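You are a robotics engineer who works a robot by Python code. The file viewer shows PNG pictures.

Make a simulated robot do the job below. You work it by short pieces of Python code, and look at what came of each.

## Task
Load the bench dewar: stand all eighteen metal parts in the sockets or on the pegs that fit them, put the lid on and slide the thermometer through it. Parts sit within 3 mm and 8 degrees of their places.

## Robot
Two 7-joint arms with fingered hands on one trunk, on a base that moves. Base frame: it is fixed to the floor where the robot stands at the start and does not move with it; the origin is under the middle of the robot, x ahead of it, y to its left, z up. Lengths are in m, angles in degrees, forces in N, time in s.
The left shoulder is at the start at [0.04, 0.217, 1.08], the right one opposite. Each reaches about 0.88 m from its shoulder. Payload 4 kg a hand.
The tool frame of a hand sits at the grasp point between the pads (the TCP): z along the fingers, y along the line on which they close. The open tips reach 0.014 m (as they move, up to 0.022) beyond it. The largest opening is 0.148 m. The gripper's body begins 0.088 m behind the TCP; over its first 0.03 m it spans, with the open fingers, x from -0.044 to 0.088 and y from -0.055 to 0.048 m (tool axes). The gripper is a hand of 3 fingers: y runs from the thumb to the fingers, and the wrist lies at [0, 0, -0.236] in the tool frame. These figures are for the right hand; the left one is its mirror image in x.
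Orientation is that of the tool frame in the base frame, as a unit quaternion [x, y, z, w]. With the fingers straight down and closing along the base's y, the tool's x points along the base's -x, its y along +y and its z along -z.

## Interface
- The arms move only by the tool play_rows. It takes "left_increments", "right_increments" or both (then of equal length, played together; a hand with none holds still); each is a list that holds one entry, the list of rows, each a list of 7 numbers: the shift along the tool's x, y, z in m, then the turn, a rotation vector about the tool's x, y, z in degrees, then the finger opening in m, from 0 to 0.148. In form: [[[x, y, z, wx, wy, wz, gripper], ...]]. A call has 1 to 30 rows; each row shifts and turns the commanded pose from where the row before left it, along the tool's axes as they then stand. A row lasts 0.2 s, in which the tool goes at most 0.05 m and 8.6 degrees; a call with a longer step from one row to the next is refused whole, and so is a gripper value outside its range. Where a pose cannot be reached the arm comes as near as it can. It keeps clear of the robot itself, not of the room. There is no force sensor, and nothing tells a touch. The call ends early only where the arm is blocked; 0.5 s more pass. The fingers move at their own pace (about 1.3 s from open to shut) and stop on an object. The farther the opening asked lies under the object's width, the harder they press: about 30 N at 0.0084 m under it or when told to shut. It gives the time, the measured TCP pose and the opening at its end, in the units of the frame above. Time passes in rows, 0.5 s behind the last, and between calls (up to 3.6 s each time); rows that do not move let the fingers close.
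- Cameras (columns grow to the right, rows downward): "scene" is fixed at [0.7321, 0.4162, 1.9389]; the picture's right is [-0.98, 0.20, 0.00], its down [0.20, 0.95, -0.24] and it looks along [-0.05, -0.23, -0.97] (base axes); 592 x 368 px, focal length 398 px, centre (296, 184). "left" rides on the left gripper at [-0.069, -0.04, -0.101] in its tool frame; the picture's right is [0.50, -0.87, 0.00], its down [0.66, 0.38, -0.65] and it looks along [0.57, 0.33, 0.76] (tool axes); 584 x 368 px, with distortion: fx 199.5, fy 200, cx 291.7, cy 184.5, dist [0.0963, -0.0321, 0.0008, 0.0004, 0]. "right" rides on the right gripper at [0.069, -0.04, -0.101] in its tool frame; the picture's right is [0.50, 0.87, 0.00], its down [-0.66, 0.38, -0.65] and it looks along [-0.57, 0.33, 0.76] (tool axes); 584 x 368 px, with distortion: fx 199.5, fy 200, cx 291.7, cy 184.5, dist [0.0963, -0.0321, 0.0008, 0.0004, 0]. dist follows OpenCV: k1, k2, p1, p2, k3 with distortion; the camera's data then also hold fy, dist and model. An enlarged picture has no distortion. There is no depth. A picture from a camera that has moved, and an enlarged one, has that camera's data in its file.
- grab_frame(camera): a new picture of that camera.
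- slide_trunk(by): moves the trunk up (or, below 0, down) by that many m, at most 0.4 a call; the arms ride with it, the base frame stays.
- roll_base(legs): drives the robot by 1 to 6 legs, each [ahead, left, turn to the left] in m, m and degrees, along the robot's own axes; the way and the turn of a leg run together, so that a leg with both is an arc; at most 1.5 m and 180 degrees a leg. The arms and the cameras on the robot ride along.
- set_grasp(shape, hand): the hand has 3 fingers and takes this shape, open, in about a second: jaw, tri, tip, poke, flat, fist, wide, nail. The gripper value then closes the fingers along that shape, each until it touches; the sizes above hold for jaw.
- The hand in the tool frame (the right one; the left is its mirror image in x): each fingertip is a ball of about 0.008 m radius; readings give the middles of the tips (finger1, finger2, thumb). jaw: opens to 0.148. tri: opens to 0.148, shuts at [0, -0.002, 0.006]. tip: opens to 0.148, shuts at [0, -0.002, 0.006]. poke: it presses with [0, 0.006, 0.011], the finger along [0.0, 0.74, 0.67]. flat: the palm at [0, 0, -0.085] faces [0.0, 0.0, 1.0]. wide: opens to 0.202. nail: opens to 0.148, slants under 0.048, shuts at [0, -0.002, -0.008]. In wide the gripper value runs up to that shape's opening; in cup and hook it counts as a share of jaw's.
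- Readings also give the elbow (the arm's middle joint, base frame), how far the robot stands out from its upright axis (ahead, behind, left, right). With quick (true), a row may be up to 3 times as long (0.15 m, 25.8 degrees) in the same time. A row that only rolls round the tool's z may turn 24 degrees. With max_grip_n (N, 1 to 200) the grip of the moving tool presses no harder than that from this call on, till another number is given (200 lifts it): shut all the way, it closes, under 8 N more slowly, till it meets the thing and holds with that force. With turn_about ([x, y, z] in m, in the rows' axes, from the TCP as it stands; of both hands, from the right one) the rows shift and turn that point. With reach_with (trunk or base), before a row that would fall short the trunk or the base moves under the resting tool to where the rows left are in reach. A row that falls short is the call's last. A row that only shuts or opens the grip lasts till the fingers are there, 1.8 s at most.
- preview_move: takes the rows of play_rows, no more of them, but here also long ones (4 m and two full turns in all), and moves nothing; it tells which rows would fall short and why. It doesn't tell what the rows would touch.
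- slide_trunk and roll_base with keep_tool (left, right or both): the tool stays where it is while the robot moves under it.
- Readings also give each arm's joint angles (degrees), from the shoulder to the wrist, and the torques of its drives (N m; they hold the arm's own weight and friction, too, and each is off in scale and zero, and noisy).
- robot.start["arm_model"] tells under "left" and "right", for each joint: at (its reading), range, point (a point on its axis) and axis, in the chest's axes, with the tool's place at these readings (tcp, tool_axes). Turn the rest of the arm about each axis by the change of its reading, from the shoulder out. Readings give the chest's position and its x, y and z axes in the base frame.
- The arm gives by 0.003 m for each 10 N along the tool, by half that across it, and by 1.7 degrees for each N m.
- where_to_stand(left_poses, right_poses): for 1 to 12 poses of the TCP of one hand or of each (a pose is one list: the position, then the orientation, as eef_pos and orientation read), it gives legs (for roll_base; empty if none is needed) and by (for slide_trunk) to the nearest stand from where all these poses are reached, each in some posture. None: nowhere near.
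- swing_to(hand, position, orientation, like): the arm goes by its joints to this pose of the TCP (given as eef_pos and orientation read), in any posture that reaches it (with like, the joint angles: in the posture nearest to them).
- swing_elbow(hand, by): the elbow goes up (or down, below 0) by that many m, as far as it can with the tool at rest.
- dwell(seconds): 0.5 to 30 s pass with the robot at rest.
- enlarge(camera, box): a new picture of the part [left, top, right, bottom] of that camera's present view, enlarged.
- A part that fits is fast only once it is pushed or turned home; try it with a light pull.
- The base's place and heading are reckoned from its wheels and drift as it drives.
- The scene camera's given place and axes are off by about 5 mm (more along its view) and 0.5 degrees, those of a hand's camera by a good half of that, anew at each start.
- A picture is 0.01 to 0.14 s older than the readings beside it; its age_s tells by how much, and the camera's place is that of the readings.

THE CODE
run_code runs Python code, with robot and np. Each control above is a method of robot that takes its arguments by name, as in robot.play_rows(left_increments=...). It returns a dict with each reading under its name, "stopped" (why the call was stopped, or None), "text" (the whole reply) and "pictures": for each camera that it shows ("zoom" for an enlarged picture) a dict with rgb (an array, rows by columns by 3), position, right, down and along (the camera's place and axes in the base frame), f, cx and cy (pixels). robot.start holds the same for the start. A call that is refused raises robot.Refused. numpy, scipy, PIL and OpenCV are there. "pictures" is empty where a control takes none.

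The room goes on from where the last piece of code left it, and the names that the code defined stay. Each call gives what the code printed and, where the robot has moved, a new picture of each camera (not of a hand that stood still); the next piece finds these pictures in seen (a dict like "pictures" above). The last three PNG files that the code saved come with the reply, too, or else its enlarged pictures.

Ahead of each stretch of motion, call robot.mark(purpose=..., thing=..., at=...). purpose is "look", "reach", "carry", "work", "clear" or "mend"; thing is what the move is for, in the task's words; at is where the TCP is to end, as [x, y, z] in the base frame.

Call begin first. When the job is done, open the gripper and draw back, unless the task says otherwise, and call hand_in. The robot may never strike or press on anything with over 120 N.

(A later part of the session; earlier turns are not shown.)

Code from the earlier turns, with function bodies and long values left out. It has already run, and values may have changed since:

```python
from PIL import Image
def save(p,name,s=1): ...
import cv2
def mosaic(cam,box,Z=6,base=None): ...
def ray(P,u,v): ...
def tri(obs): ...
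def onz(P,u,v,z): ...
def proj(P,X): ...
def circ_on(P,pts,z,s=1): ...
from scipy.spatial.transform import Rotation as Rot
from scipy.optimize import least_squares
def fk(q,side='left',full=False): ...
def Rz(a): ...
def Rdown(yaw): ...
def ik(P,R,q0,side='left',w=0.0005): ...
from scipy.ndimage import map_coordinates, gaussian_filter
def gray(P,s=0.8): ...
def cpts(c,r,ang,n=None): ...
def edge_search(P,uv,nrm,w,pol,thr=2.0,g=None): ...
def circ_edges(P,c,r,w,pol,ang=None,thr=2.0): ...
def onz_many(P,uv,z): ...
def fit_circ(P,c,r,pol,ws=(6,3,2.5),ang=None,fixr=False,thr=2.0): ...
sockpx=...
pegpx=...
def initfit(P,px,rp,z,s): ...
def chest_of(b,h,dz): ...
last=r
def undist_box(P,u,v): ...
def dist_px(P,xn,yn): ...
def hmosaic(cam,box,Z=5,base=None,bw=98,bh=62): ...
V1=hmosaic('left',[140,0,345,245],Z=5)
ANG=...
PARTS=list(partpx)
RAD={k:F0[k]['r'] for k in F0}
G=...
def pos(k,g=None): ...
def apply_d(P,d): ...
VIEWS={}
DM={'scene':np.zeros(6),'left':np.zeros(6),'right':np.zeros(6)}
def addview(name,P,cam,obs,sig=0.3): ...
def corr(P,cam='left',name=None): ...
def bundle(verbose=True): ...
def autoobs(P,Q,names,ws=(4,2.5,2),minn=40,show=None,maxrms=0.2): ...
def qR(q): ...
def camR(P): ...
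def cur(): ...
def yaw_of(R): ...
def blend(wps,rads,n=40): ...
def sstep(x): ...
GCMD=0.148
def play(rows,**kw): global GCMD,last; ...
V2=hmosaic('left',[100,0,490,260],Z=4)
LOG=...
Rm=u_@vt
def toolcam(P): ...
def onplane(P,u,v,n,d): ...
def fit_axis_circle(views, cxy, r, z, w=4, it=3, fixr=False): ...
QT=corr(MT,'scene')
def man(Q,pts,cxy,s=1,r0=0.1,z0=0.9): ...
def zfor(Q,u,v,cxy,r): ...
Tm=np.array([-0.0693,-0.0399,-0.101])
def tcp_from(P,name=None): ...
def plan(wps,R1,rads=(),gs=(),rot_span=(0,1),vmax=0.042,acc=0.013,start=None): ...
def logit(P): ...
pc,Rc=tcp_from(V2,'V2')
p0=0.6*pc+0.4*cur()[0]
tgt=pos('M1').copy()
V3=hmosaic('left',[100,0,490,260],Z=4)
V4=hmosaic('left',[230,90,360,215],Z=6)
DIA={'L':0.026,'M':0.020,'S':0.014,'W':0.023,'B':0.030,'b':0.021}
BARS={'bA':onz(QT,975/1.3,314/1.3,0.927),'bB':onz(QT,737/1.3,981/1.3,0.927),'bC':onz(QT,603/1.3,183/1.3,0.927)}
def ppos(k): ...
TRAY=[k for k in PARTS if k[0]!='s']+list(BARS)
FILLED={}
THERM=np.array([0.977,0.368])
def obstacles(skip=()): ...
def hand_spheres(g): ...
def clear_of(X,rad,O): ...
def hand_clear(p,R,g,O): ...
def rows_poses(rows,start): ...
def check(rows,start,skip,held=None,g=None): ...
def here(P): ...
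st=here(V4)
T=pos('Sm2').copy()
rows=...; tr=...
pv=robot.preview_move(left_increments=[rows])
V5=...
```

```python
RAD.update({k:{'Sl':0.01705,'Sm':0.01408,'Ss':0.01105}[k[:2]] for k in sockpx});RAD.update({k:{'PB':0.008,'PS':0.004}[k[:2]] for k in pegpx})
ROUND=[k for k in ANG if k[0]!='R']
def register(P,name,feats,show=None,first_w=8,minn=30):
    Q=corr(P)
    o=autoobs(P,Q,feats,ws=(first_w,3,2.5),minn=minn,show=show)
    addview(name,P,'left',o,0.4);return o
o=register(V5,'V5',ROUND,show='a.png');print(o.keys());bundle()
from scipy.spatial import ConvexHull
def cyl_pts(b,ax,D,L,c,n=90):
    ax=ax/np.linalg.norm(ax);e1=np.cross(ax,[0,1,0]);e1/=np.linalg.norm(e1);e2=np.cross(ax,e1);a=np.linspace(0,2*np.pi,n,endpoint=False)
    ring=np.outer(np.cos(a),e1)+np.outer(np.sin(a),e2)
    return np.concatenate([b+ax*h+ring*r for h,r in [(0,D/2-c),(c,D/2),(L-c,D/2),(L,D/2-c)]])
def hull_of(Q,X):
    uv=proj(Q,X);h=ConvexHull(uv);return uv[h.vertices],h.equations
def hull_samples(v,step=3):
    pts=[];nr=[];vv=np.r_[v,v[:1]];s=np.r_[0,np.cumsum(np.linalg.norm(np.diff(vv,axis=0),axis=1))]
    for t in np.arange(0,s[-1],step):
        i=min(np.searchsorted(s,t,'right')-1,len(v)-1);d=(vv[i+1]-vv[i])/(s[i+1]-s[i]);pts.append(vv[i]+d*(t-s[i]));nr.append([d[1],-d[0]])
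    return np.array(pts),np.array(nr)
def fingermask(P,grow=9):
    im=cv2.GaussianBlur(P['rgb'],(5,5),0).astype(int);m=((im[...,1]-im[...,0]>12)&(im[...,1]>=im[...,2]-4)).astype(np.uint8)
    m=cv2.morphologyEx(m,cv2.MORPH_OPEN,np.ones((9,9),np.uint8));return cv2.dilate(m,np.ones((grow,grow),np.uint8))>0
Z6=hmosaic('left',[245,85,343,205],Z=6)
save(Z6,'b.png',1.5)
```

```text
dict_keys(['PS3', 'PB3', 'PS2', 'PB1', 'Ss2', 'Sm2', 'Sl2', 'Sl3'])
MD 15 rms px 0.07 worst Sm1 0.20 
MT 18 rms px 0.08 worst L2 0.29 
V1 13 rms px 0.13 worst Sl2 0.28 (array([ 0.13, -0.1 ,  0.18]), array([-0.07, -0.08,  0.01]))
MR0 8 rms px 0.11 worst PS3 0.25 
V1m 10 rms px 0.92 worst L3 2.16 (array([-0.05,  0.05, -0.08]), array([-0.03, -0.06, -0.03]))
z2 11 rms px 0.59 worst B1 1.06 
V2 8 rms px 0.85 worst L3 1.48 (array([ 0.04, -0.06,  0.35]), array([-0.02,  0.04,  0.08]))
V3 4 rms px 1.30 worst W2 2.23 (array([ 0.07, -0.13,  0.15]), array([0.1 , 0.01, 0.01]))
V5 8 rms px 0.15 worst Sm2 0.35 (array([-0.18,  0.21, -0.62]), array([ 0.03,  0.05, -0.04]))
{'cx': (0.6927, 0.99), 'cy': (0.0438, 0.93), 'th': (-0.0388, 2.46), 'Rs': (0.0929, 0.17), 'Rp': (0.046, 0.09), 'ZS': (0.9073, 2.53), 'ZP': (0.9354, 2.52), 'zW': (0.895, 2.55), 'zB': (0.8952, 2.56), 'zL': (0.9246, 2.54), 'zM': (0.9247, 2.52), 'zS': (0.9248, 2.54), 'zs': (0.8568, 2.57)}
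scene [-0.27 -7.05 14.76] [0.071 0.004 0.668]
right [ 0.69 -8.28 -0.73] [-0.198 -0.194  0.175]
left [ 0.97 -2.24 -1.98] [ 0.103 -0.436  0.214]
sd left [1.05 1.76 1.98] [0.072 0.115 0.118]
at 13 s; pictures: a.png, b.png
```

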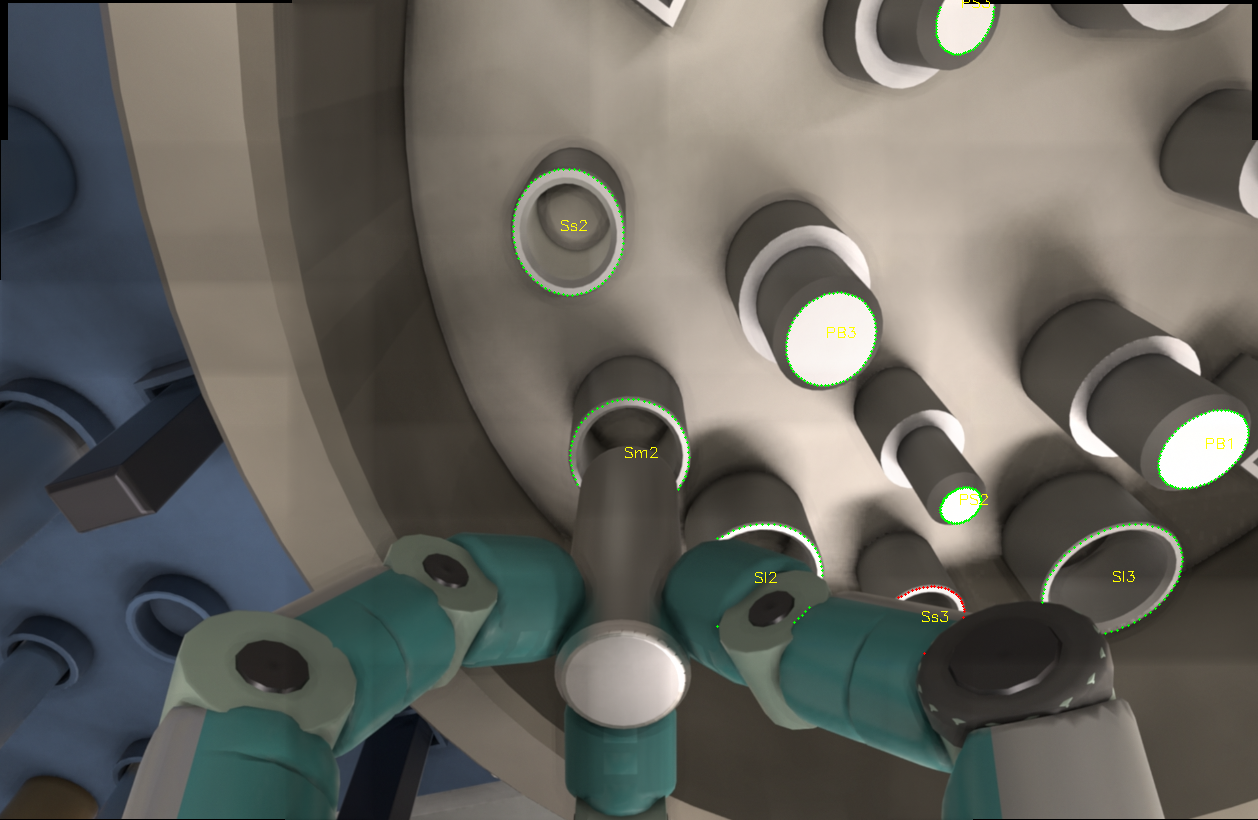

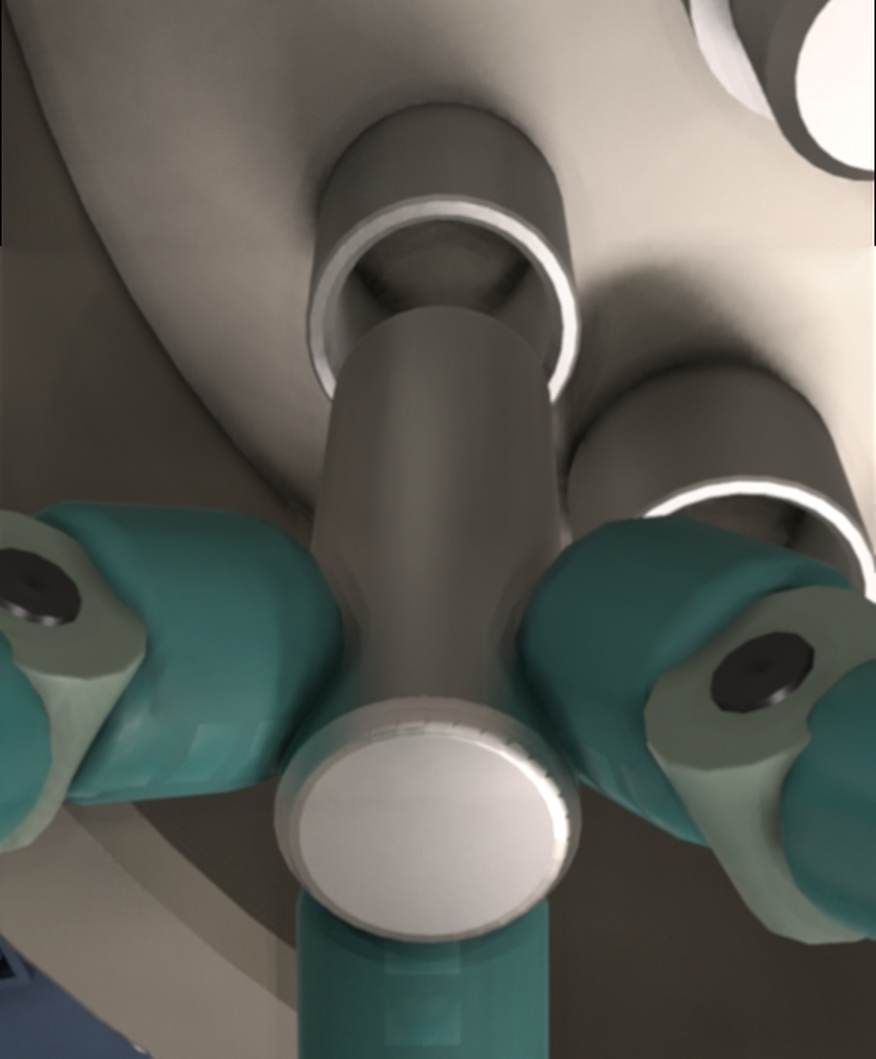

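```python
NOISE=np.r_[[0.0005]*3,np.radians([0.08]*3)];bundle()
def cgrad_search(P,uv,nrm,w,thr=1.5):
    if '_c' not in P: P['_c']=[gaussian_filter(np.sqrt(P['rgb'][...,i].astype(np.float32))*16,1.0) for i in range(3)]
    s=np.arange(-w-1,w+1.01,0.25);xy=uv[:,None,:]+nrm[:,None,:]*s[None,:,None]
    pr=np.stack([map_coordinates(g,[xy[...,1],xy[...,0]],order=1,mode='nearest') for g in P['_c']],2)
    d=np.linalg.norm(pr[:,8:]-pr[:,:-8],axis=2);ss=s[4:-4];i=d.argmax(1)
    ok=(i>0)&(i<d.shape[1]-1)&(d.max(1)>thr);out=[]
    for k in range(len(uv)):
        lo=max(i[k]-6,0);hi=min(i[k]+7,d.shape[1]);ww=np.clip(d[k,lo:hi]-0.7*d[k,i[k]],0,None);out.append((ww*ss[lo:hi]).sum()/max(ww.sum(),1e-9))
    return uv+nrm*np.array(out)[:,None],ok
def fit_held(P,Q,shape,x0,prior,L,show=None,ws=(10,6,4,3),usetop=True):
    # x: top centre xyz, tilt x,y (foot offset / L), [yaw]
    x=np.array(x0,float);fm=fingermask(P);H,W=fm.shape
    for w in ws:
        v,eq=hull_of(Q,shape(x));uv,n=hull_samples(v)
        ins=(uv[:,0]>12)&(uv[:,1]>12)&(uv[:,0]<W-12)&(uv[:,1]<H-12);uv,n=uv[ins],n[ins]
        inner=(uv-n*5).astype(int);tp=proj(Q,x[:3])[0]
        keep=~fm[inner[:,1],inner[:,0]]
        mid=(uv[:,1]<tp[1]-8);keep&=~(mid&fm[uv[:,1].astype(int),uv[:,0].astype(int)])
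        if not usetop: keep&=mid
        e,ok=cgrad_search(P,uv[keep],n[keep],w);e=e[ok]
        def f(y):
            _,eq=hull_of(Q,shape(y));return np.r_[(e@eq[:,:2].T+eq[:,2]).max(1)/0.7,prior(y)]
        s=least_squares(f,x,loss='cauchy',f_scale=1.5,x_scale=np.r_[[0.001]*3,[0.015]*(len(x)-3)],diff_step=None,method='trf');x=s.x
    rs=s.fun[:len(e)]*0.7
    if show:
        im=cv2.resize(P['rgb'],None,fx=1.5,fy=1.5);v,_=hull_of(Q,shape(x));cv2.polylines(im,[((v+0.5)*1.5-0.5).round().astype(np.int32)],True,(255,255,0),1)
        for p,r in zip(e,rs): cv2.circle(im,tuple(((p+0.5)*1.5-0.5).round().astype(int).tolist()),1,(0,255,0) if abs(r)<1.2 else (255,0,0),-1)
        P['_dbg']=im;Image.fromarray(im).save(show)
    return x,float(np.median(np.abs(rs))),int((np.abs(rs)<1.2).sum()),len(rs)
def rodshape(D,L,c):
    def sh(x):
        ax=np.array([-x[3],-x[4],1.]);ax/=np.linalg.norm(ax);return cyl_pts(x[:3]-ax*L,ax,D,L,c,n=120)
    return sh
Q5=corr(Z6,'left','V5');pt,Rt=tcp_from(V5,'V5');print(pt,pos('Sm2'))
for D,L in [(0.020,0.070),(0.0199,0.070),(0.020,0.071)]:
    x,med,ng,nt=fit_held(Z6,Q5,rodshape(D,L,0.0015),np.r_[pt+[0,0,0.003],0,0],lambda y:np.r_[y[3:5]/0.1],L,show='b.png',ws=(16,10,6,4,3))
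    foot=x[:3]+L*np.array([x[3],x[4],-1]);print(x,med,ng,nt,'top in tool',Rt.T@(x[:3]-pt),'foot-socket',foot-pos('Sm2'),np.degrees(x[3:5]))
```

```text
MD 15 rms px 0.07 worst Sm1 0.20 
MT 18 rms px 0.08 worst L2 0.27 
V1 13 rms px 0.12 worst Sl2 0.28 (array([ 0.22, -0.08,  0.25]), array([-0.06, -0.07,  0.02]))
MR0 8 rms px 0.09 worst PS3 0.19 
V1m 10 rms px 0.87 worst L3 2.17 (array([-0.08,  0.06, -0.19]), array([-0.  , -0.03, -0.02]))
z2 11 rms px 0.57 worst B1 1.12 
V2 8 rms px 0.81 worst W3 1.49 (array([ 0.16, -0.11,  0.54]), array([-0.01,  0.02,  0.05]))
V3 4 rms px 1.34 worst W2 2.28 (array([ 0.18, -0.24,  0.31]), array([0.06, 0.01, 0.  ]))
V5 8 rms px 0.15 worst Sm2 0.30 (array([-0.47,  0.32, -0.96]), array([ 0.02,  0.05, -0.04]))
{'cx': (0.6928, 1.21), 'cy': (0.045, 1.17), 'th': (-0.0365, 2.97), 'Rs': (0.0928, 0.22), 'Rp': (0.0459, 0.11), 'ZS': (0.9079, 2.56), 'ZP': (0.936, 2.55), 'zW': (0.8953, 2.59), 'zB': (0.8955, 2.59), 'zL': (0.9249, 2.57), 'zM': (0.9249, 2.55), 'zS': (0.9251, 2.57), 'zs': (0.8573, 2.62)}
scene [ 0.54 -6.22 15.83] [ 0.076 -0.024  0.544]
right [ 0.64 -7.11  0.01] [-0.159 -0.115  0.075]
left [ 0.49 -1.36 -1.24] [ 0.107 -0.372  0.111]
sd left [1.26 1.84 2.03] [0.066 0.124 0.136]
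[0.7197 0.1369 0.9866] [0.7201 0.1337 0.9079]
[ 0.7276  0.1273  1.0026 -0.0662  0.0549] 0.4075841450033622 161 195 top in tool [-0.0104 -0.0069 -0.0159] foot-socket [ 0.0029 -0.0025  0.0246] [-3.7939  3.1463]
[ 0.7279  0.127   1.0031 -0.0683  0.0569] 0.4419108848772239 160 199 top in tool [-0.0108 -0.0071 -0.0164] foot-socket [ 0.0031 -0.0027  0.0252] [-3.9105  3.2628]
[ 0.728   0.1268  1.0032 -0.0728  0.0631] 0.4181303709330564 160 190 top in tool [-0.0109 -0.0072 -0.0165] foot-socket [ 0.0027 -0.0024  0.0242] [-4.1718  3.6144]
at 13 s; pictures: b.png
```

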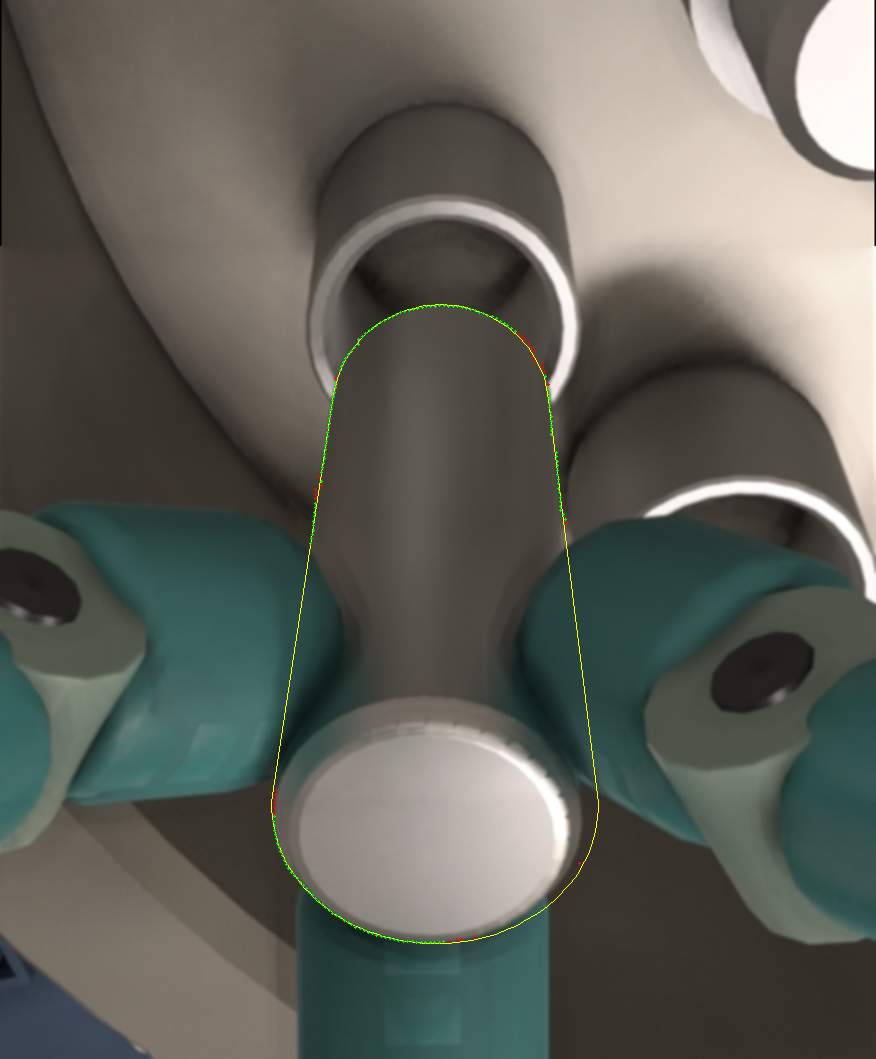

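```python
Q3=corr(V3,'left','V3');Q2=corr(V2,'left','V2');Q5v=corr(V5,'left','V5')
def linedist(Q,u,v,p):
    o,d=ray(Q,u,v);n=np.cross(d,[0,0,1]);n/=np.linalg.norm(n);return (o-p)@n
print('M1',linedist(Q3,665,660,pos('M1'))-linedist(Q3,797,660,pos('M1')),linedist(Q2,702,490,pos('M1'))-linedist(Q2,805,490,pos('M1')))
print('M2',linedist(Q3,524,915,pos('M2'))-linedist(Q3,620,925,pos('M2')))
print('L2',linedist(Q2,619,120,pos('L2'))-linedist(Q2,794,120,pos('L2')))
print('S1',linedist(Q2,490,475,pos('S1'))-linedist(Q2,562,490,pos('S1')))
for D in (0.0212,0.0216,0.022):
    L=0.070
    x,med,ng,nt=fit_held(Z6,Q5,rodshape(D,L,0.002),np.r_[pt+[0,0,0.003],0,0],lambda y:np.r_[y[3:5]/0.1],L,show='b.png',ws=(12,8,6,4,3))
    foot=x[:3]+L*np.array([x[3],x[4],-1]);print(D,x,med,ng,nt,'top in tool',Rt.T@(x[:3]-pt),'foot-socket',foot-pos('Sm2'),np.degrees(x[3:5]))
zs=robot.enlarge(camera='left',box=[230,32,328,94])['pictures']['zoom'];save(zs,'a.png',2)
```

```text
M1 0.021247733252765817 0.021513238327737667
M2 0.02146704925650994
L2 0.019236958779934008
S1 0.016157139399757187
0.0212 [ 0.7221  0.1339  0.9935 -0.027   0.0006] 0.4229318513624951 185 222 top in tool [-0.0031 -0.0022 -0.0069] foot-socket [0.0001 0.0003 0.0156] [-1.5461  0.0353]
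0.0216 [ 0.7191  0.1379  0.9885 -0.0044 -0.0359] 0.49029083971623777 168 204 top in tool [ 0.0009  0.0008 -0.0019] foot-socket [-0.0013  0.0017  0.0106] [-0.2512 -2.0589]
0.022 [ 0.7199  0.1363  0.9898 -0.0154 -0.0142] 0.3816396530589543 181 220 top in tool [-0.0003 -0.0006 -0.0031] foot-socket [-0.0013  0.0016  0.0119] [-0.8836 -0.814 ]
at 13 s; pictures: b.png, a.png
```

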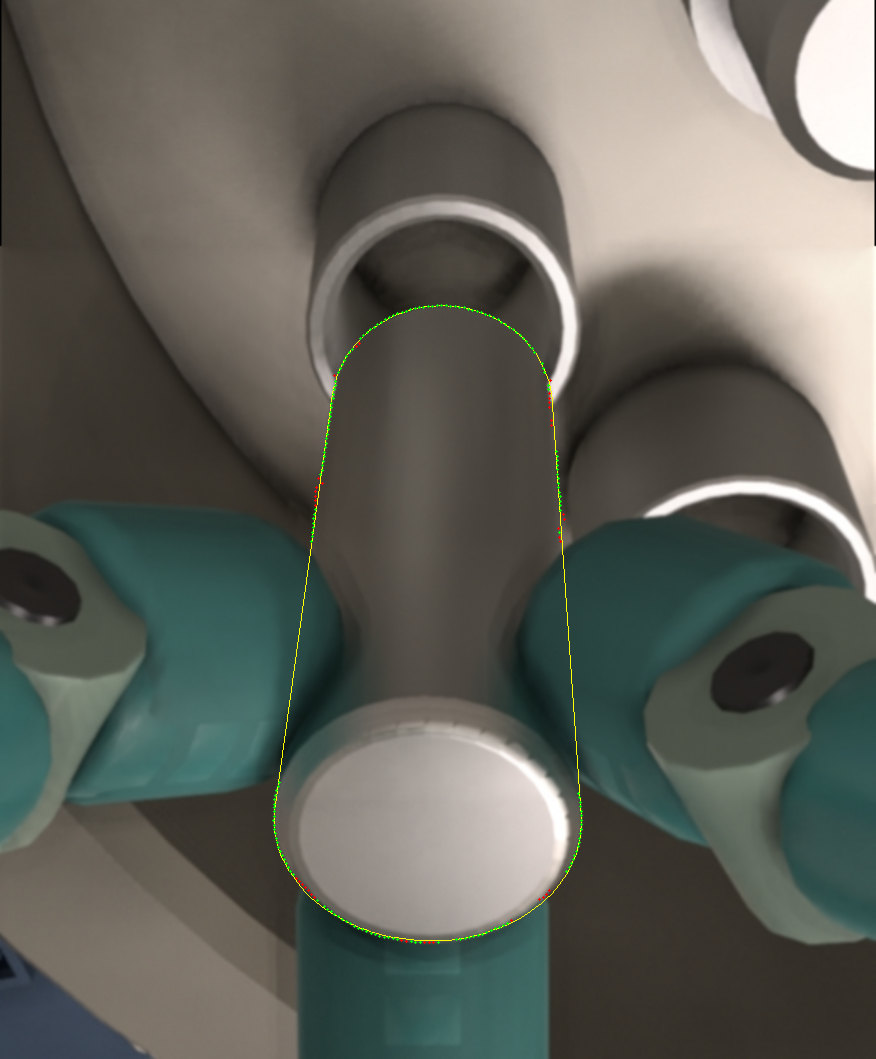

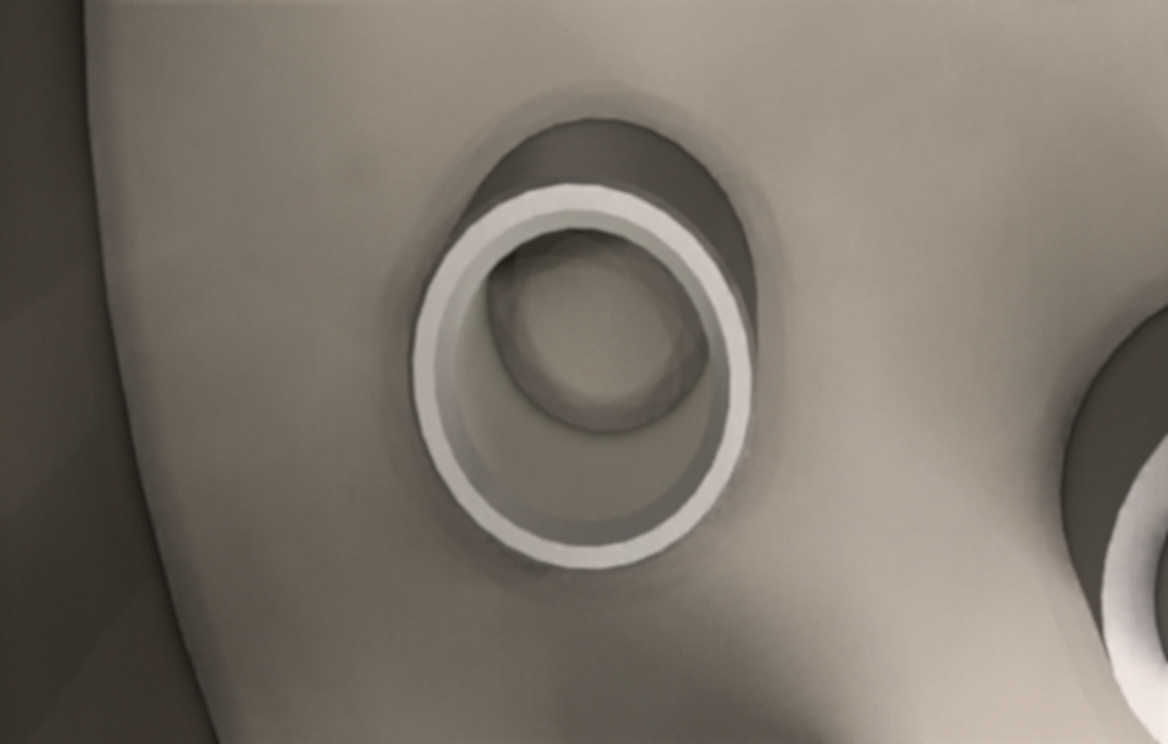

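```python
DIA.update({'L':0.028,'M':0.022,'S':0.016})
def rows_from(poses,start,gl):
    pp,Rp=start;rows=[]
    for (p,R),g in zip(poses,gl):
        rows.append([float(a) for a in np.r_[Rp.T@(p-pp),np.degrees(Rot.from_matrix(Rp.T@R).as_rotvec()),g]]);pp,Rp=p,R
    return rows
def insert_rows(st,foot,tilt,target,zentry,zend,dyaw=0,gain=1.0):
    p0,Ra=st;ax=np.array([-tilt[0]*gain,-tilt[1]*gain,1.]);ax/=np.linalg.norm(ax)
    rv=np.cross(ax,[0,0,1.])+np.array([0,0,np.radians(dyaw)])
    h=foot[2]-zentry
    zs=[zentry+0.75*h,zentry+0.42*h,zentry+0.14*h,zentry-0.002];fr=[0.5,0.9,1,1]
    d=zentry-0.002-zend
    for q in (0.18,0.44,0.70,0.88,0.97,1.0): zs.append(zentry-0.002-q*d);fr.append(1)
    poses=[]
    for z,f in zip(zs,fr):
        dR=Rot.from_rotvec(rv*f).as_matrix();ft=np.r_[foot[:2]+(target[:2]-foot[:2])*f,z]
        poses.append((ft+dR@(p0-foot),dR@Ra))
    return rows_from(poses,st,[GCMD]*len(poses)),poses[-1]
rows,pe=insert_rows((pt,Rt),foot,x[3:5],pos('Sm2'),G['ZS'],G['ZS']-0.028);print(np.array(rows),pe[0])
play(rows)
V6=hmosaic('left',[200,20,400,215],Z=5);save(V6,'a.png');logit(V6);print(tcp_from(V6)[0])
```

```text
[[-0.0005 -0.0012  0.003  -0.5183 -0.3034  0.003   0.013 ]
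 [-0.0004 -0.001   0.0039 -0.4146 -0.2427  0.0024  0.013 ]
 [-0.0001 -0.0003  0.0033 -0.1037 -0.0607  0.0006  0.013 ]
 [ 0.0001 -0.0001  0.0037  0.      0.      0.      0.013 ]
 [ 0.0001 -0.0001  0.0047  0.      0.      0.      0.013 ]
 [ 0.0001 -0.0001  0.0068  0.      0.      0.      0.013 ]
 [ 0.0001 -0.0001  0.0068  0.      0.      0.      0.013 ]
 [ 0.0001 -0.0001  0.0047  0.      0.      0.      0.013 ]
 [ 0.     -0.      0.0023  0.      0.      0.      0.013 ]
 [ 0.     -0.      0.0008  0.      0.      0.      0.013 ]] [0.72   0.1343 0.9468]
t 15.3 pos [0.7203 0.1322 0.9461] yaw -17.0 tilt [1.03 0.66] g 0.0208 q [-10.7, 106.7, 18.5, 120.8, -107.6, 107.3, -46.8] stop None
[0.7201 0.1336 0.946 ]
at 15 s; pictures: scene, left, a.png
```

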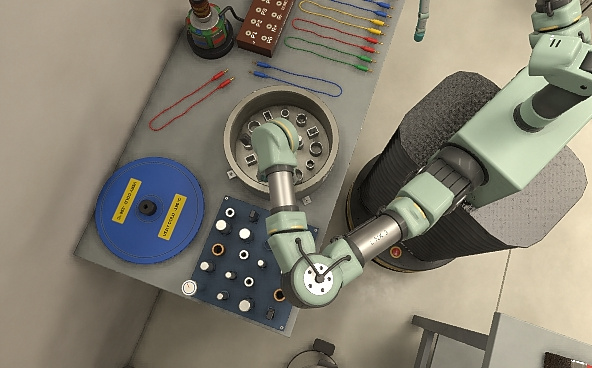

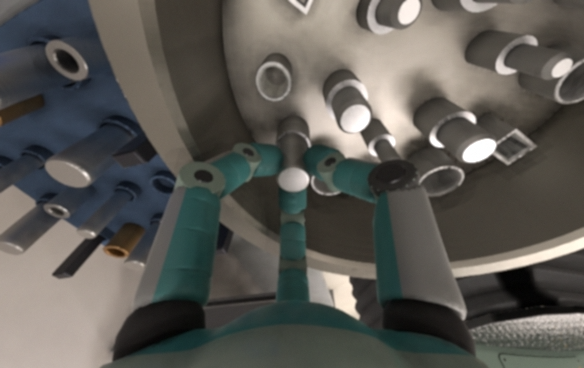

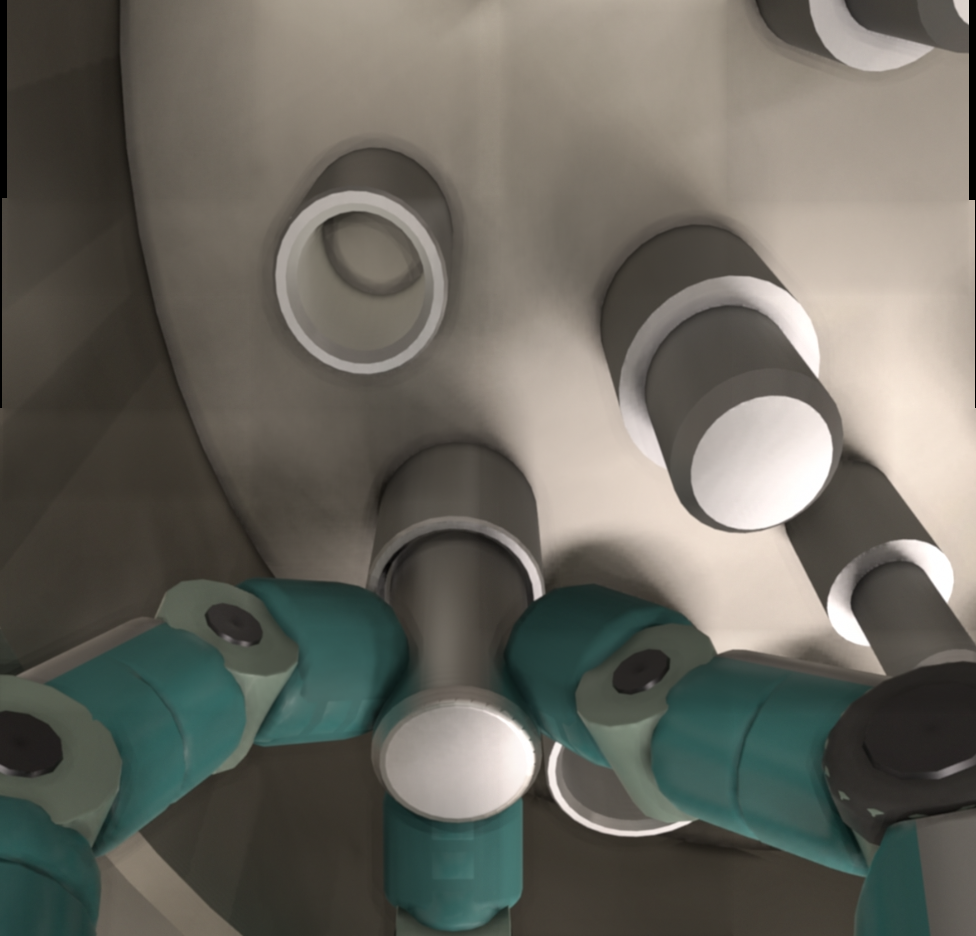

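```python
def fit_standing(P,Q,k,c=None,ws=(7,4,3),im=None):
    D=DIA[k[0]];c=pos(k).copy() if c is None else c.copy();L=0.05 if k[0] in 'LMS' else 0.03;ch=0.002 if k[0] in 'LMS' else 0.0005
    fm=fingermask(P,13);H,W=fm.shape
    sh=lambda xy:cyl_pts(np.r_[xy,c[2]-L],np.array([0,0,1.]),D,L,ch,n=72)
    xy=c[:2]
    for w in ws:
        v,eq=hull_of(Q,sh(xy));uv,n=hull_samples(v)
        tp,bt=proj(Q,np.r_[xy,c[2]])[0],proj(Q,np.r_[xy,c[2]-L])[0];d=(bt-tp)/np.linalg.norm(bt-tp)
        keep=(uv[:,0]>12)&(uv[:,1]>12)&(uv[:,0]<W-12)&(uv[:,1]<H-12)&((uv-tp)@d<np.linalg.norm(bt-tp)*0.6)&(n@d<0.3)
        nall=keep.sum();uv,n=uv[keep],n[keep]
        if nall<30: return None
        inner=(uv-n*8).astype(int);keep=~fm[inner[:,1],inner[:,0]]
        if keep.sum()<30: return None
        e,ok=cgrad_search(P,uv[keep],n[keep],w,3);e=e[ok];nn=n[keep][ok]
        if len(e)<25: return None
        def f(y):
            _,eq=hull_of(Q,sh(y));return (e@eq[:,:2].T+eq[:,2]).max(1)
        s=least_squares(f,xy,loss='cauchy',f_scale=1,x_scale=0.001);xy=s.x
    g=np.abs(s.fun)<1.3;cov=np.linalg.eigvalsh(nn[g].T@nn[g]) if g.sum()>2 else [0]
    good=g.sum()>0.5*nall and cov[0]>12
    if im is not None:
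        for p,gg in zip(e,g): cv2.circle(im,(int(round(p[0])),int(round(p[1]))),1,(0,255,0) if gg and good else (255,0,0),-1)
    return np.r_[xy,c[2]] if good else None
def tray_obs(P,Q,names,show=None):
    im=P['rgb'].copy();o={}
    for k in names:
        if k[0]=='b': continue
        c=pos(k);uv=proj(Q,c)[0]
        if not(20<uv[0]<im.shape[1]-20 and 20<uv[1]<im.shape[0]-20) or (c-Q['position'])@Q['along']<0.03: continue
        r=fit_standing(P,Q,k,im=im)
        if r is not None: o[k]=proj(Q,r)[0]
    if show: Image.fromarray(im).save(show)
    return o
print(register(V6,'V6',['Ss2','PB3'],first_w=8).keys())
for nm,P,sh in [('V2',V2,'a.png'),('V3',V3,'b.png')]:
    o=tray_obs(P,corr(P,'left',nm),TRAY,sh);print(nm,{k:np.round(v-VIEWS[nm]['obs'].get(k,v),1) for k,v in o.items()});VIEWS[nm]['obs']=o;VIEWS[nm]['sig']=0.6
for k,v in VIEWS['V1m']['obs'].items():
    if k[0]=='s': VIEWS['V1']['obs'][k]=v
o=tray_obs(V1,corr(V1,'left','V1'),TRAY,'c.png');print(o.keys());VIEWS['V1']['obs'].update(o);VIEWS['V1']['sig']=0.4;del VIEWS['V1m']
bundle()
p3,R3=tcp_from(V3,'V3');print(R3.T@(pos('M1')-p3))
```

```text
dict_keys(['Ss2', 'PB3'])
V2 {'W2': array([-0.,  3.]), 'W3': array([-1.1,  2.2]), 'B1': array([-0.5,  2. ]), 'L2': array([ 1.1, -1.3]), 'M1': array([-0.6,  3.5]), 'M2': array([-2.7,  4.6]), 'S2': array([-1.7,  3. ])}
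V3 {'W2': array([0.9, 3.1]), 'W3': array([0., 0.]), 'L2': array([0.8, 9.1]), 'M1': array([-0.2,  7.9]), 'M2': array([-0.5,  5.1])}
dict_keys(['W2', 'W3', 'B1', 'L2', 'L3', 'M1'])
MD 15 rms px 0.07 worst Sm1 0.22 
MT 18 rms px 0.22 worst L2 0.78 
V1 20 rms px 0.27 worst L2 1.02 (array([ 0.13, -0.12,  0.26]), array([-0.1 , -0.04,  0.02]))
MR0 8 rms px 0.21 worst PS3 0.47 
z2 11 rms px 0.90 worst M1 1.76 
V2 7 rms px 0.49 worst L2 1.36 (array([-0.06,  0.22,  0.83]), array([ 0.04, -0.02,  0.01]))
V3 5 rms px 0.21 worst M2 0.37 (array([-0.08, -0.42, -0.07]), array([ 0.05,  0.  , -0.01]))
V5 8 rms px 0.15 worst Sm2 0.26 (array([-0.41, -0.11, -0.6 ]), array([ 0.01,  0.03, -0.06]))
V6 2 rms px 0.11 worst PB3 0.16 (array([ 0.4 ,  0.38, -0.47]), array([0.01, 0.01, 0.04]))
{'cx': (0.6935, 1.13), 'cy': (0.045, 1.12), 'th': (-0.0342, 2.66), 'Rs': (0.093, 0.2), 'Rp': (0.046, 0.1), 'ZS': (0.907, 2.51), 'ZP': (0.9353, 2.5), 'zW': (0.8954, 2.52), 'zB': (0.8954, 2.53), 'zL': (0.9256, 2.52), 'zM': (0.926, 2.51), 'zS': (0.9262, 2.52), 'zs': (0.8572, 2.55)}
scene [-0.47 -6.4  13.66] [0.037 0.015 0.417]
right [-0.11 -9.09 -0.5 ] [-0.338 -0.04  -0.021]
left [-0.4  -1.13 -1.45] [ 0.214 -0.253  0.03 ]
sd left [1.18 1.79 2.03] [0.065 0.115 0.125]
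[-0.001  -0.0008 -0.0026]
at 15 s; pictures: a.png, b.png, c.png
```

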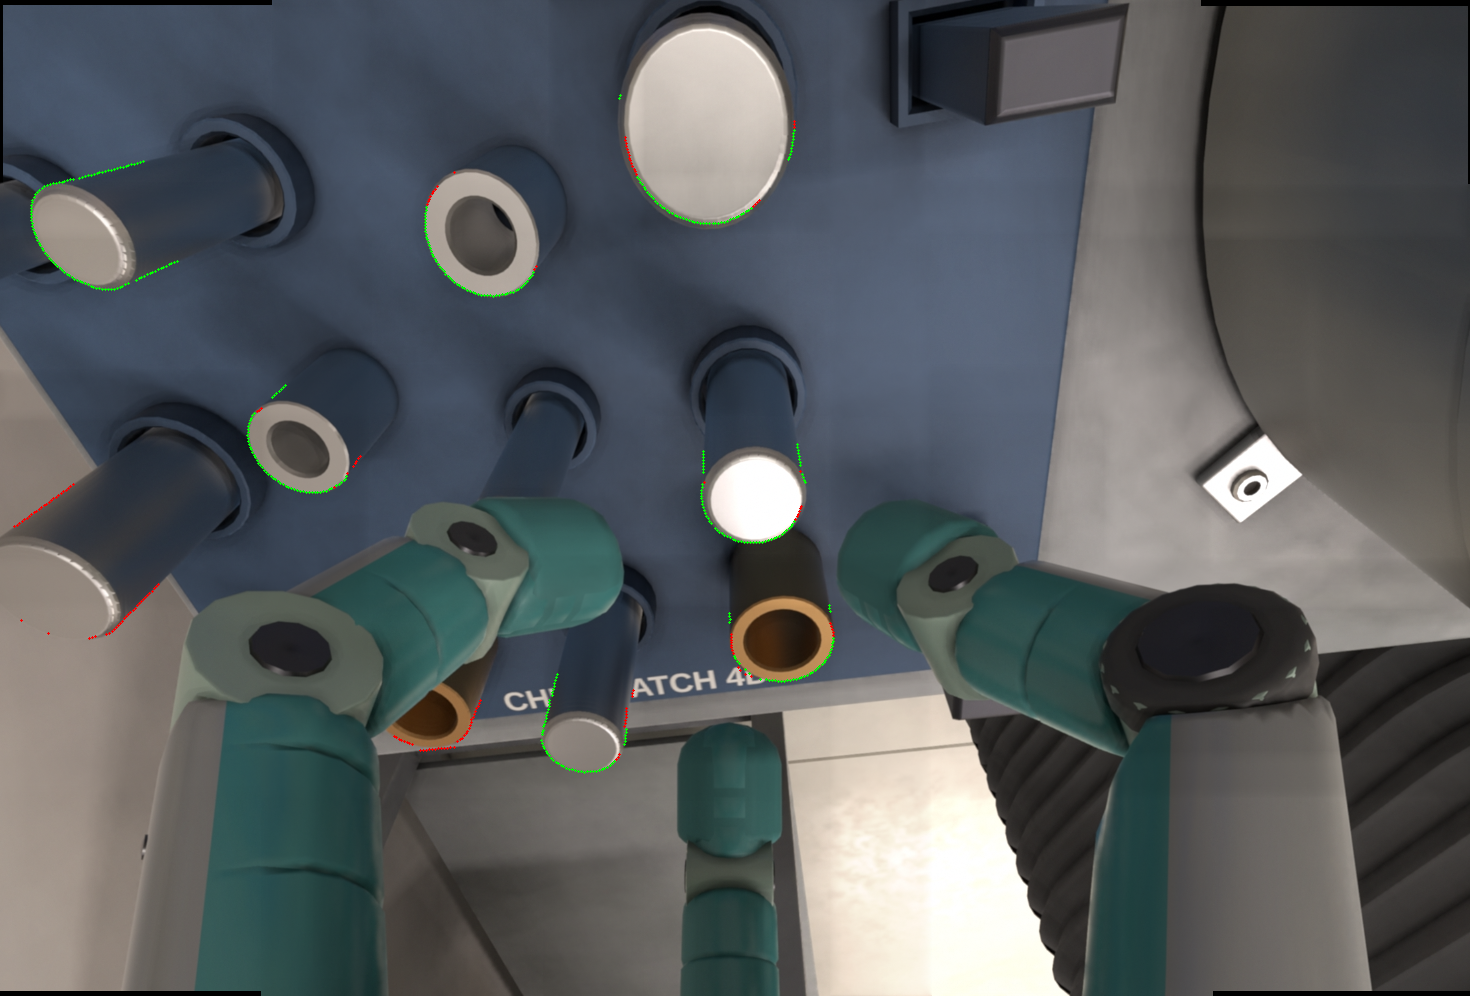

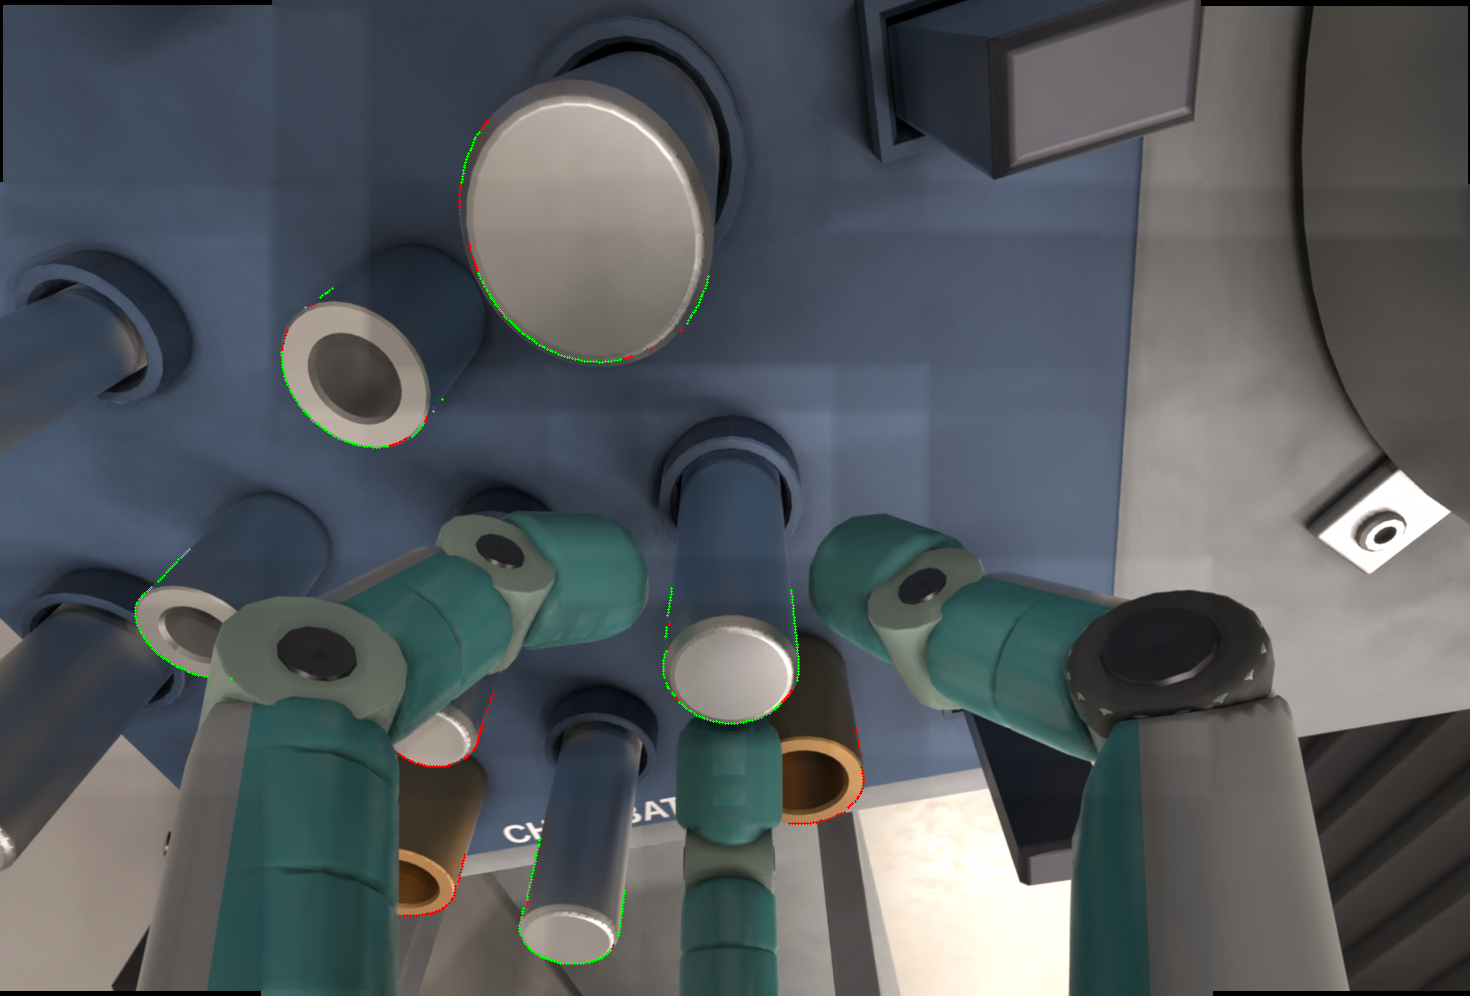

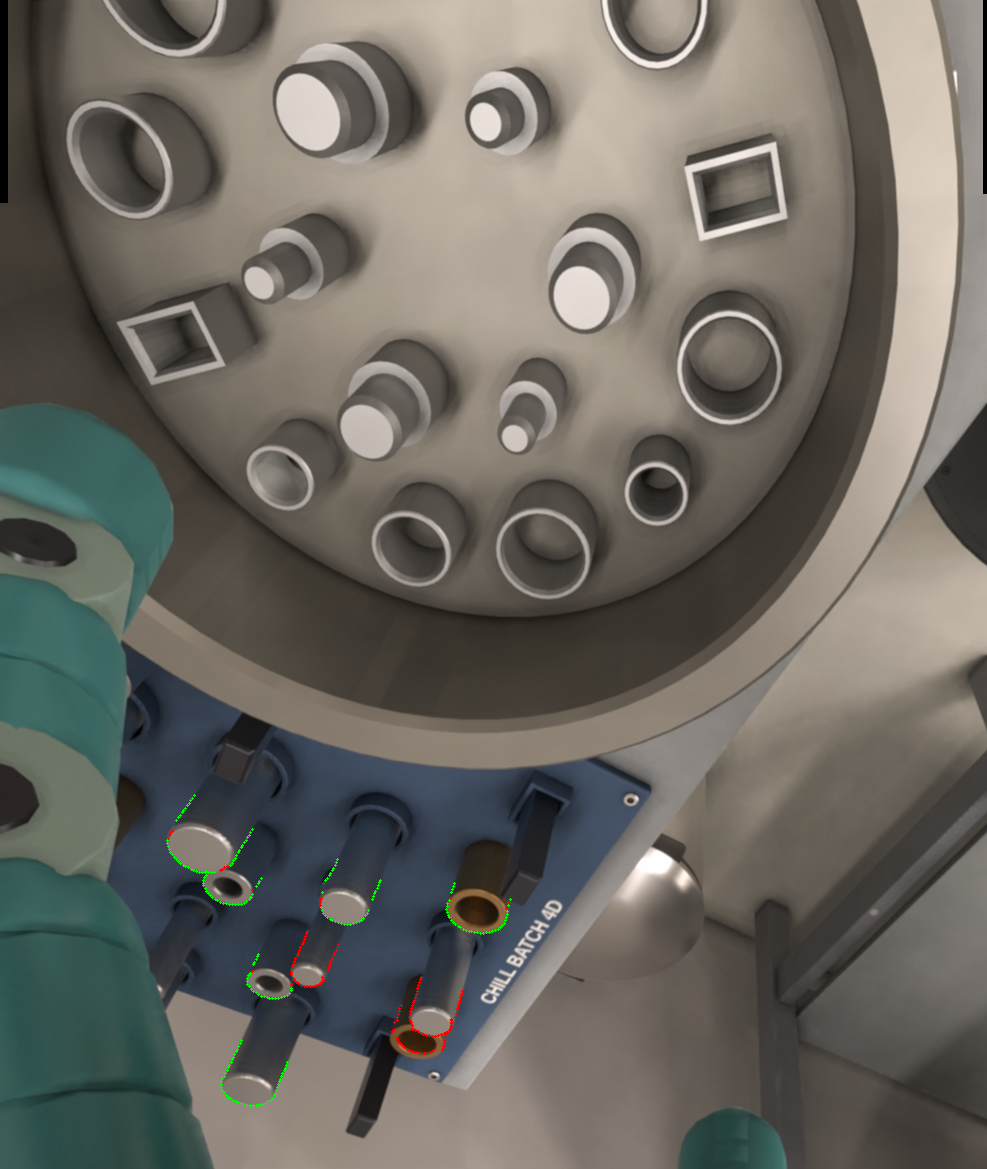

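```python
SLV=['W1','W2','W3','B1','B2','B3']
RAD.update({k:0.0111 for k in ['W1','W2','W3']});RAD.update({k:0.0145 for k in ['B1','B2','B3']})
for nm,P in [('V2',V2),('V3',V3)]:
    VIEWS[nm]['obs'].pop('L2',None);o=autoobs(P,corr(P,'left',nm),SLV,ws=(6,3,2.5),minn=40);print(nm,{k:v-VIEWS[nm]['obs'].get(k,v) for k,v in o.items()});VIEWS[nm]['obs'].update(o)
del VIEWS['z2'];bundle()
TRAY.remove('M1');FILLED['Sm2']='M1'
HIST=[]  # commanded increments and measured poses
ACC=np.eye(4)
def play(rows,**kw):
    global last,GCMD,ACC
    assert len(rows)<=30
    last=robot.play_rows(left_increments=[rows],**kw);GCMD=rows[-1][6]
    for r in rows:
        T=np.eye(4);T[:3,3]=r[:3];T[:3,:3]=Rot.from_rotvec(np.radians(r[3:6])).as_matrix();ACC=ACC@T
    p,R,g=cur();pc,Rc=tcp_from(last['pictures']['left']) if 'left' in last['pictures'] else (p,R)
    HIST.append((ACC.copy(),pc,Rc,p,R))
    print('t',last['clock'],'cam',pc,'eef',p,'yaw %.1f'%yaw_of(Rc),'tilt',np.round(np.degrees(Rc[:2,2]),2),'g',g,'q',last['left_joint angles'],'stop',last['stopped'])
    return last
HIST.append((ACC.copy(),*tcp_from(V6),*cur()[:2]))
def grasp_pose(k):
    p=ppos(k).copy();p[2]-=0.003;return p
def best_yaw(k,y0,y1,g):
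    O=obstacles([k]);p=grasp_pose(k);best=None
    for y in np.arange(min(y0,y1)-60,max(y0,y1)+61,1.0):
        c=hand_clear(p,Rdown(y),g,O);sc=min(c[0],0.009)-0.00002*(abs(y-y0)+abs(y-y1))-0.000005*abs(y-y1)
        if best is None or sc>best[0]: best=(sc,y,c)
    return best[1],best[2]
def ideal_yaw(s,near):
    y=np.degrees(G['th'])+ANG[s]+30;return y+120*np.round((near-y)/120)
VN=[6];PIC={}
def newview(box,Z=4):
    VN[0]+=1;nm='V%d'%VN[0];P=hmosaic('left',box,Z=Z);PIC[nm]=P
    for k in list(PIC)[:-6]: del PIC[k]
    return nm,P
def go_pick(k,yaw,st,grel,gopen,thing,skip=(),off=(0,0,0),do=True):
    T=grasp_pose(k)+np.array(off);p0=st[0];zt=1.005
    global GCMD
    gs=[(0,grel)]+([(0.3,gopen)] if abs(gopen-grel)>=0.0035 else [])
    rows,tr=plan([[p0[0],p0[1],zt],[T[0],T[1],zt],T],Rdown(yaw),rads=[(0.04,0.05),(0.06,0.055 if k[0] not in 'WB' else 0.07)],rot_span=(0.15,0.8),gs=gs,start=st)
    ck=check(rows,st,[k]+list(skip));print(k,'rows',len(rows),'clear',ck[0],'target',T)
    pv=robot.preview_move(left_increments=[rows])
    if 'every row' not in pv['text']: print(pv['text']);return False
    if ck[0][0]<0.002 or not do: return False
    robot.mark(purpose='clear',thing='the part just placed',at=[float(a) for a in p0])
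    play([[0,0,0,0,0,0,grel]]) if False else None
    robot.mark(purpose='reach',thing=thing,at=[float(a) for a in T])
    play([[0,0,0,0,0,0,grel]]+rows);return True
yp=ideal_yaw('Sl1',-17);y,c=best_yaw('L2',-17,yp,0.04);print(yp,y,c)
for s in ['Sl1','Sl2','Sl3']:
    T=pos(s)+[0,0,0.039];print(s,hand_clear(T,Rdown(ideal_yaw(s,0)),0.034,obstacles([s])))
st=tcp_from(V6,'V6')
ok=go_pick('L2',y,st,0.030,0.040,'large rod on the tray',skip=['Sm2'])
if ok:
    nm,P=newview([100,0,490,260]);save(P,'a.png')
```

```text
V2 {'W2': array([0.4022, 1.2728]), 'W3': array([ 0.8469, -0.6827]), 'B1': array([ 0.2704, -0.1082])}
V3 {'W2': array([ 0.5189, -0.7545]), 'W3': array([ 1.1669, -1.6078])}
MD 15 rms px 0.08 worst Sm1 0.22 
MT 18 rms px 0.14 worst M1 0.47 
V1 20 rms px 0.18 worst sc1 0.48 (array([ 0.14, -0.16,  0.26]), array([-0.08, -0.04,  0.03]))
MR0 8 rms px 0.10 worst Ss1 0.19 
V2 6 rms px 0.36 worst M1 0.68 (array([-0.07,  0.31,  0.48]), array([ 0.02,  0.  , -0.02]))
V3 4 rms px 0.22 worst W3 0.33 (array([-0.08, -0.36, -0.02]), array([ 0.04, -0.02, -0.04]))
V5 8 rms px 0.15 worst Sm2 0.26 (array([-0.42, -0.16, -0.47]), array([ 0.02,  0.04, -0.03]))
V6 2 rms px 0.13 worst PB3 0.19 (array([ 0.41,  0.32, -0.31]), array([0.02, 0.01, 0.06]))
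{'cx': (0.6937, 1.13), 'cy': (0.0447, 1.12), 'th': (-0.0332, 2.68), 'Rs': (0.0931, 0.2), 'Rp': (0.046, 0.1), 'ZS': (0.9067, 2.51), 'ZP': (0.9349, 2.5), 'zW': (0.8949, 2.53), 'zB': (0.8951, 2.53), 'zL': (0.9255, 2.52), 'zM': (0.9258, 2.51), 'zS': (0.9263, 2.52), 'zs': (0.8565, 2.56)}
scene [-0.37 -6.96 12.91] [0.015 0.003 0.362]
right [-1.31 -7.67 -0.98] [-0.147  0.061  0.007]
left [-0.34 -1.45 -1.7 ] [ 0.207 -0.235 -0.057]
sd left [1.18 1.79 2.03] [0.066 0.118 0.127]
-16.89984008068734 -2.0 (0.009248887041160139, 'bC')
Sl1 (0.0023673989039747993, 'wall')
Sl2 (0.002367398903974827, 'wall')
Sl3 (0.002367398903974813, 'wall')
L2 rows 10 clear (0.0045, 'wall') target [0.8339 0.2627 0.9225]
t 18.8 cam [0.8313 0.2636 0.9216] eef [0.8313 0.2636 0.9216] yaw -1.9 tilt [-0.11  0.  ] g 0.0401 q [41.4, 106.4, -40.8, 101.7, -112.3, 108.2, -66.4] stop None
at 19 s; pictures: scene, left, a.png
```

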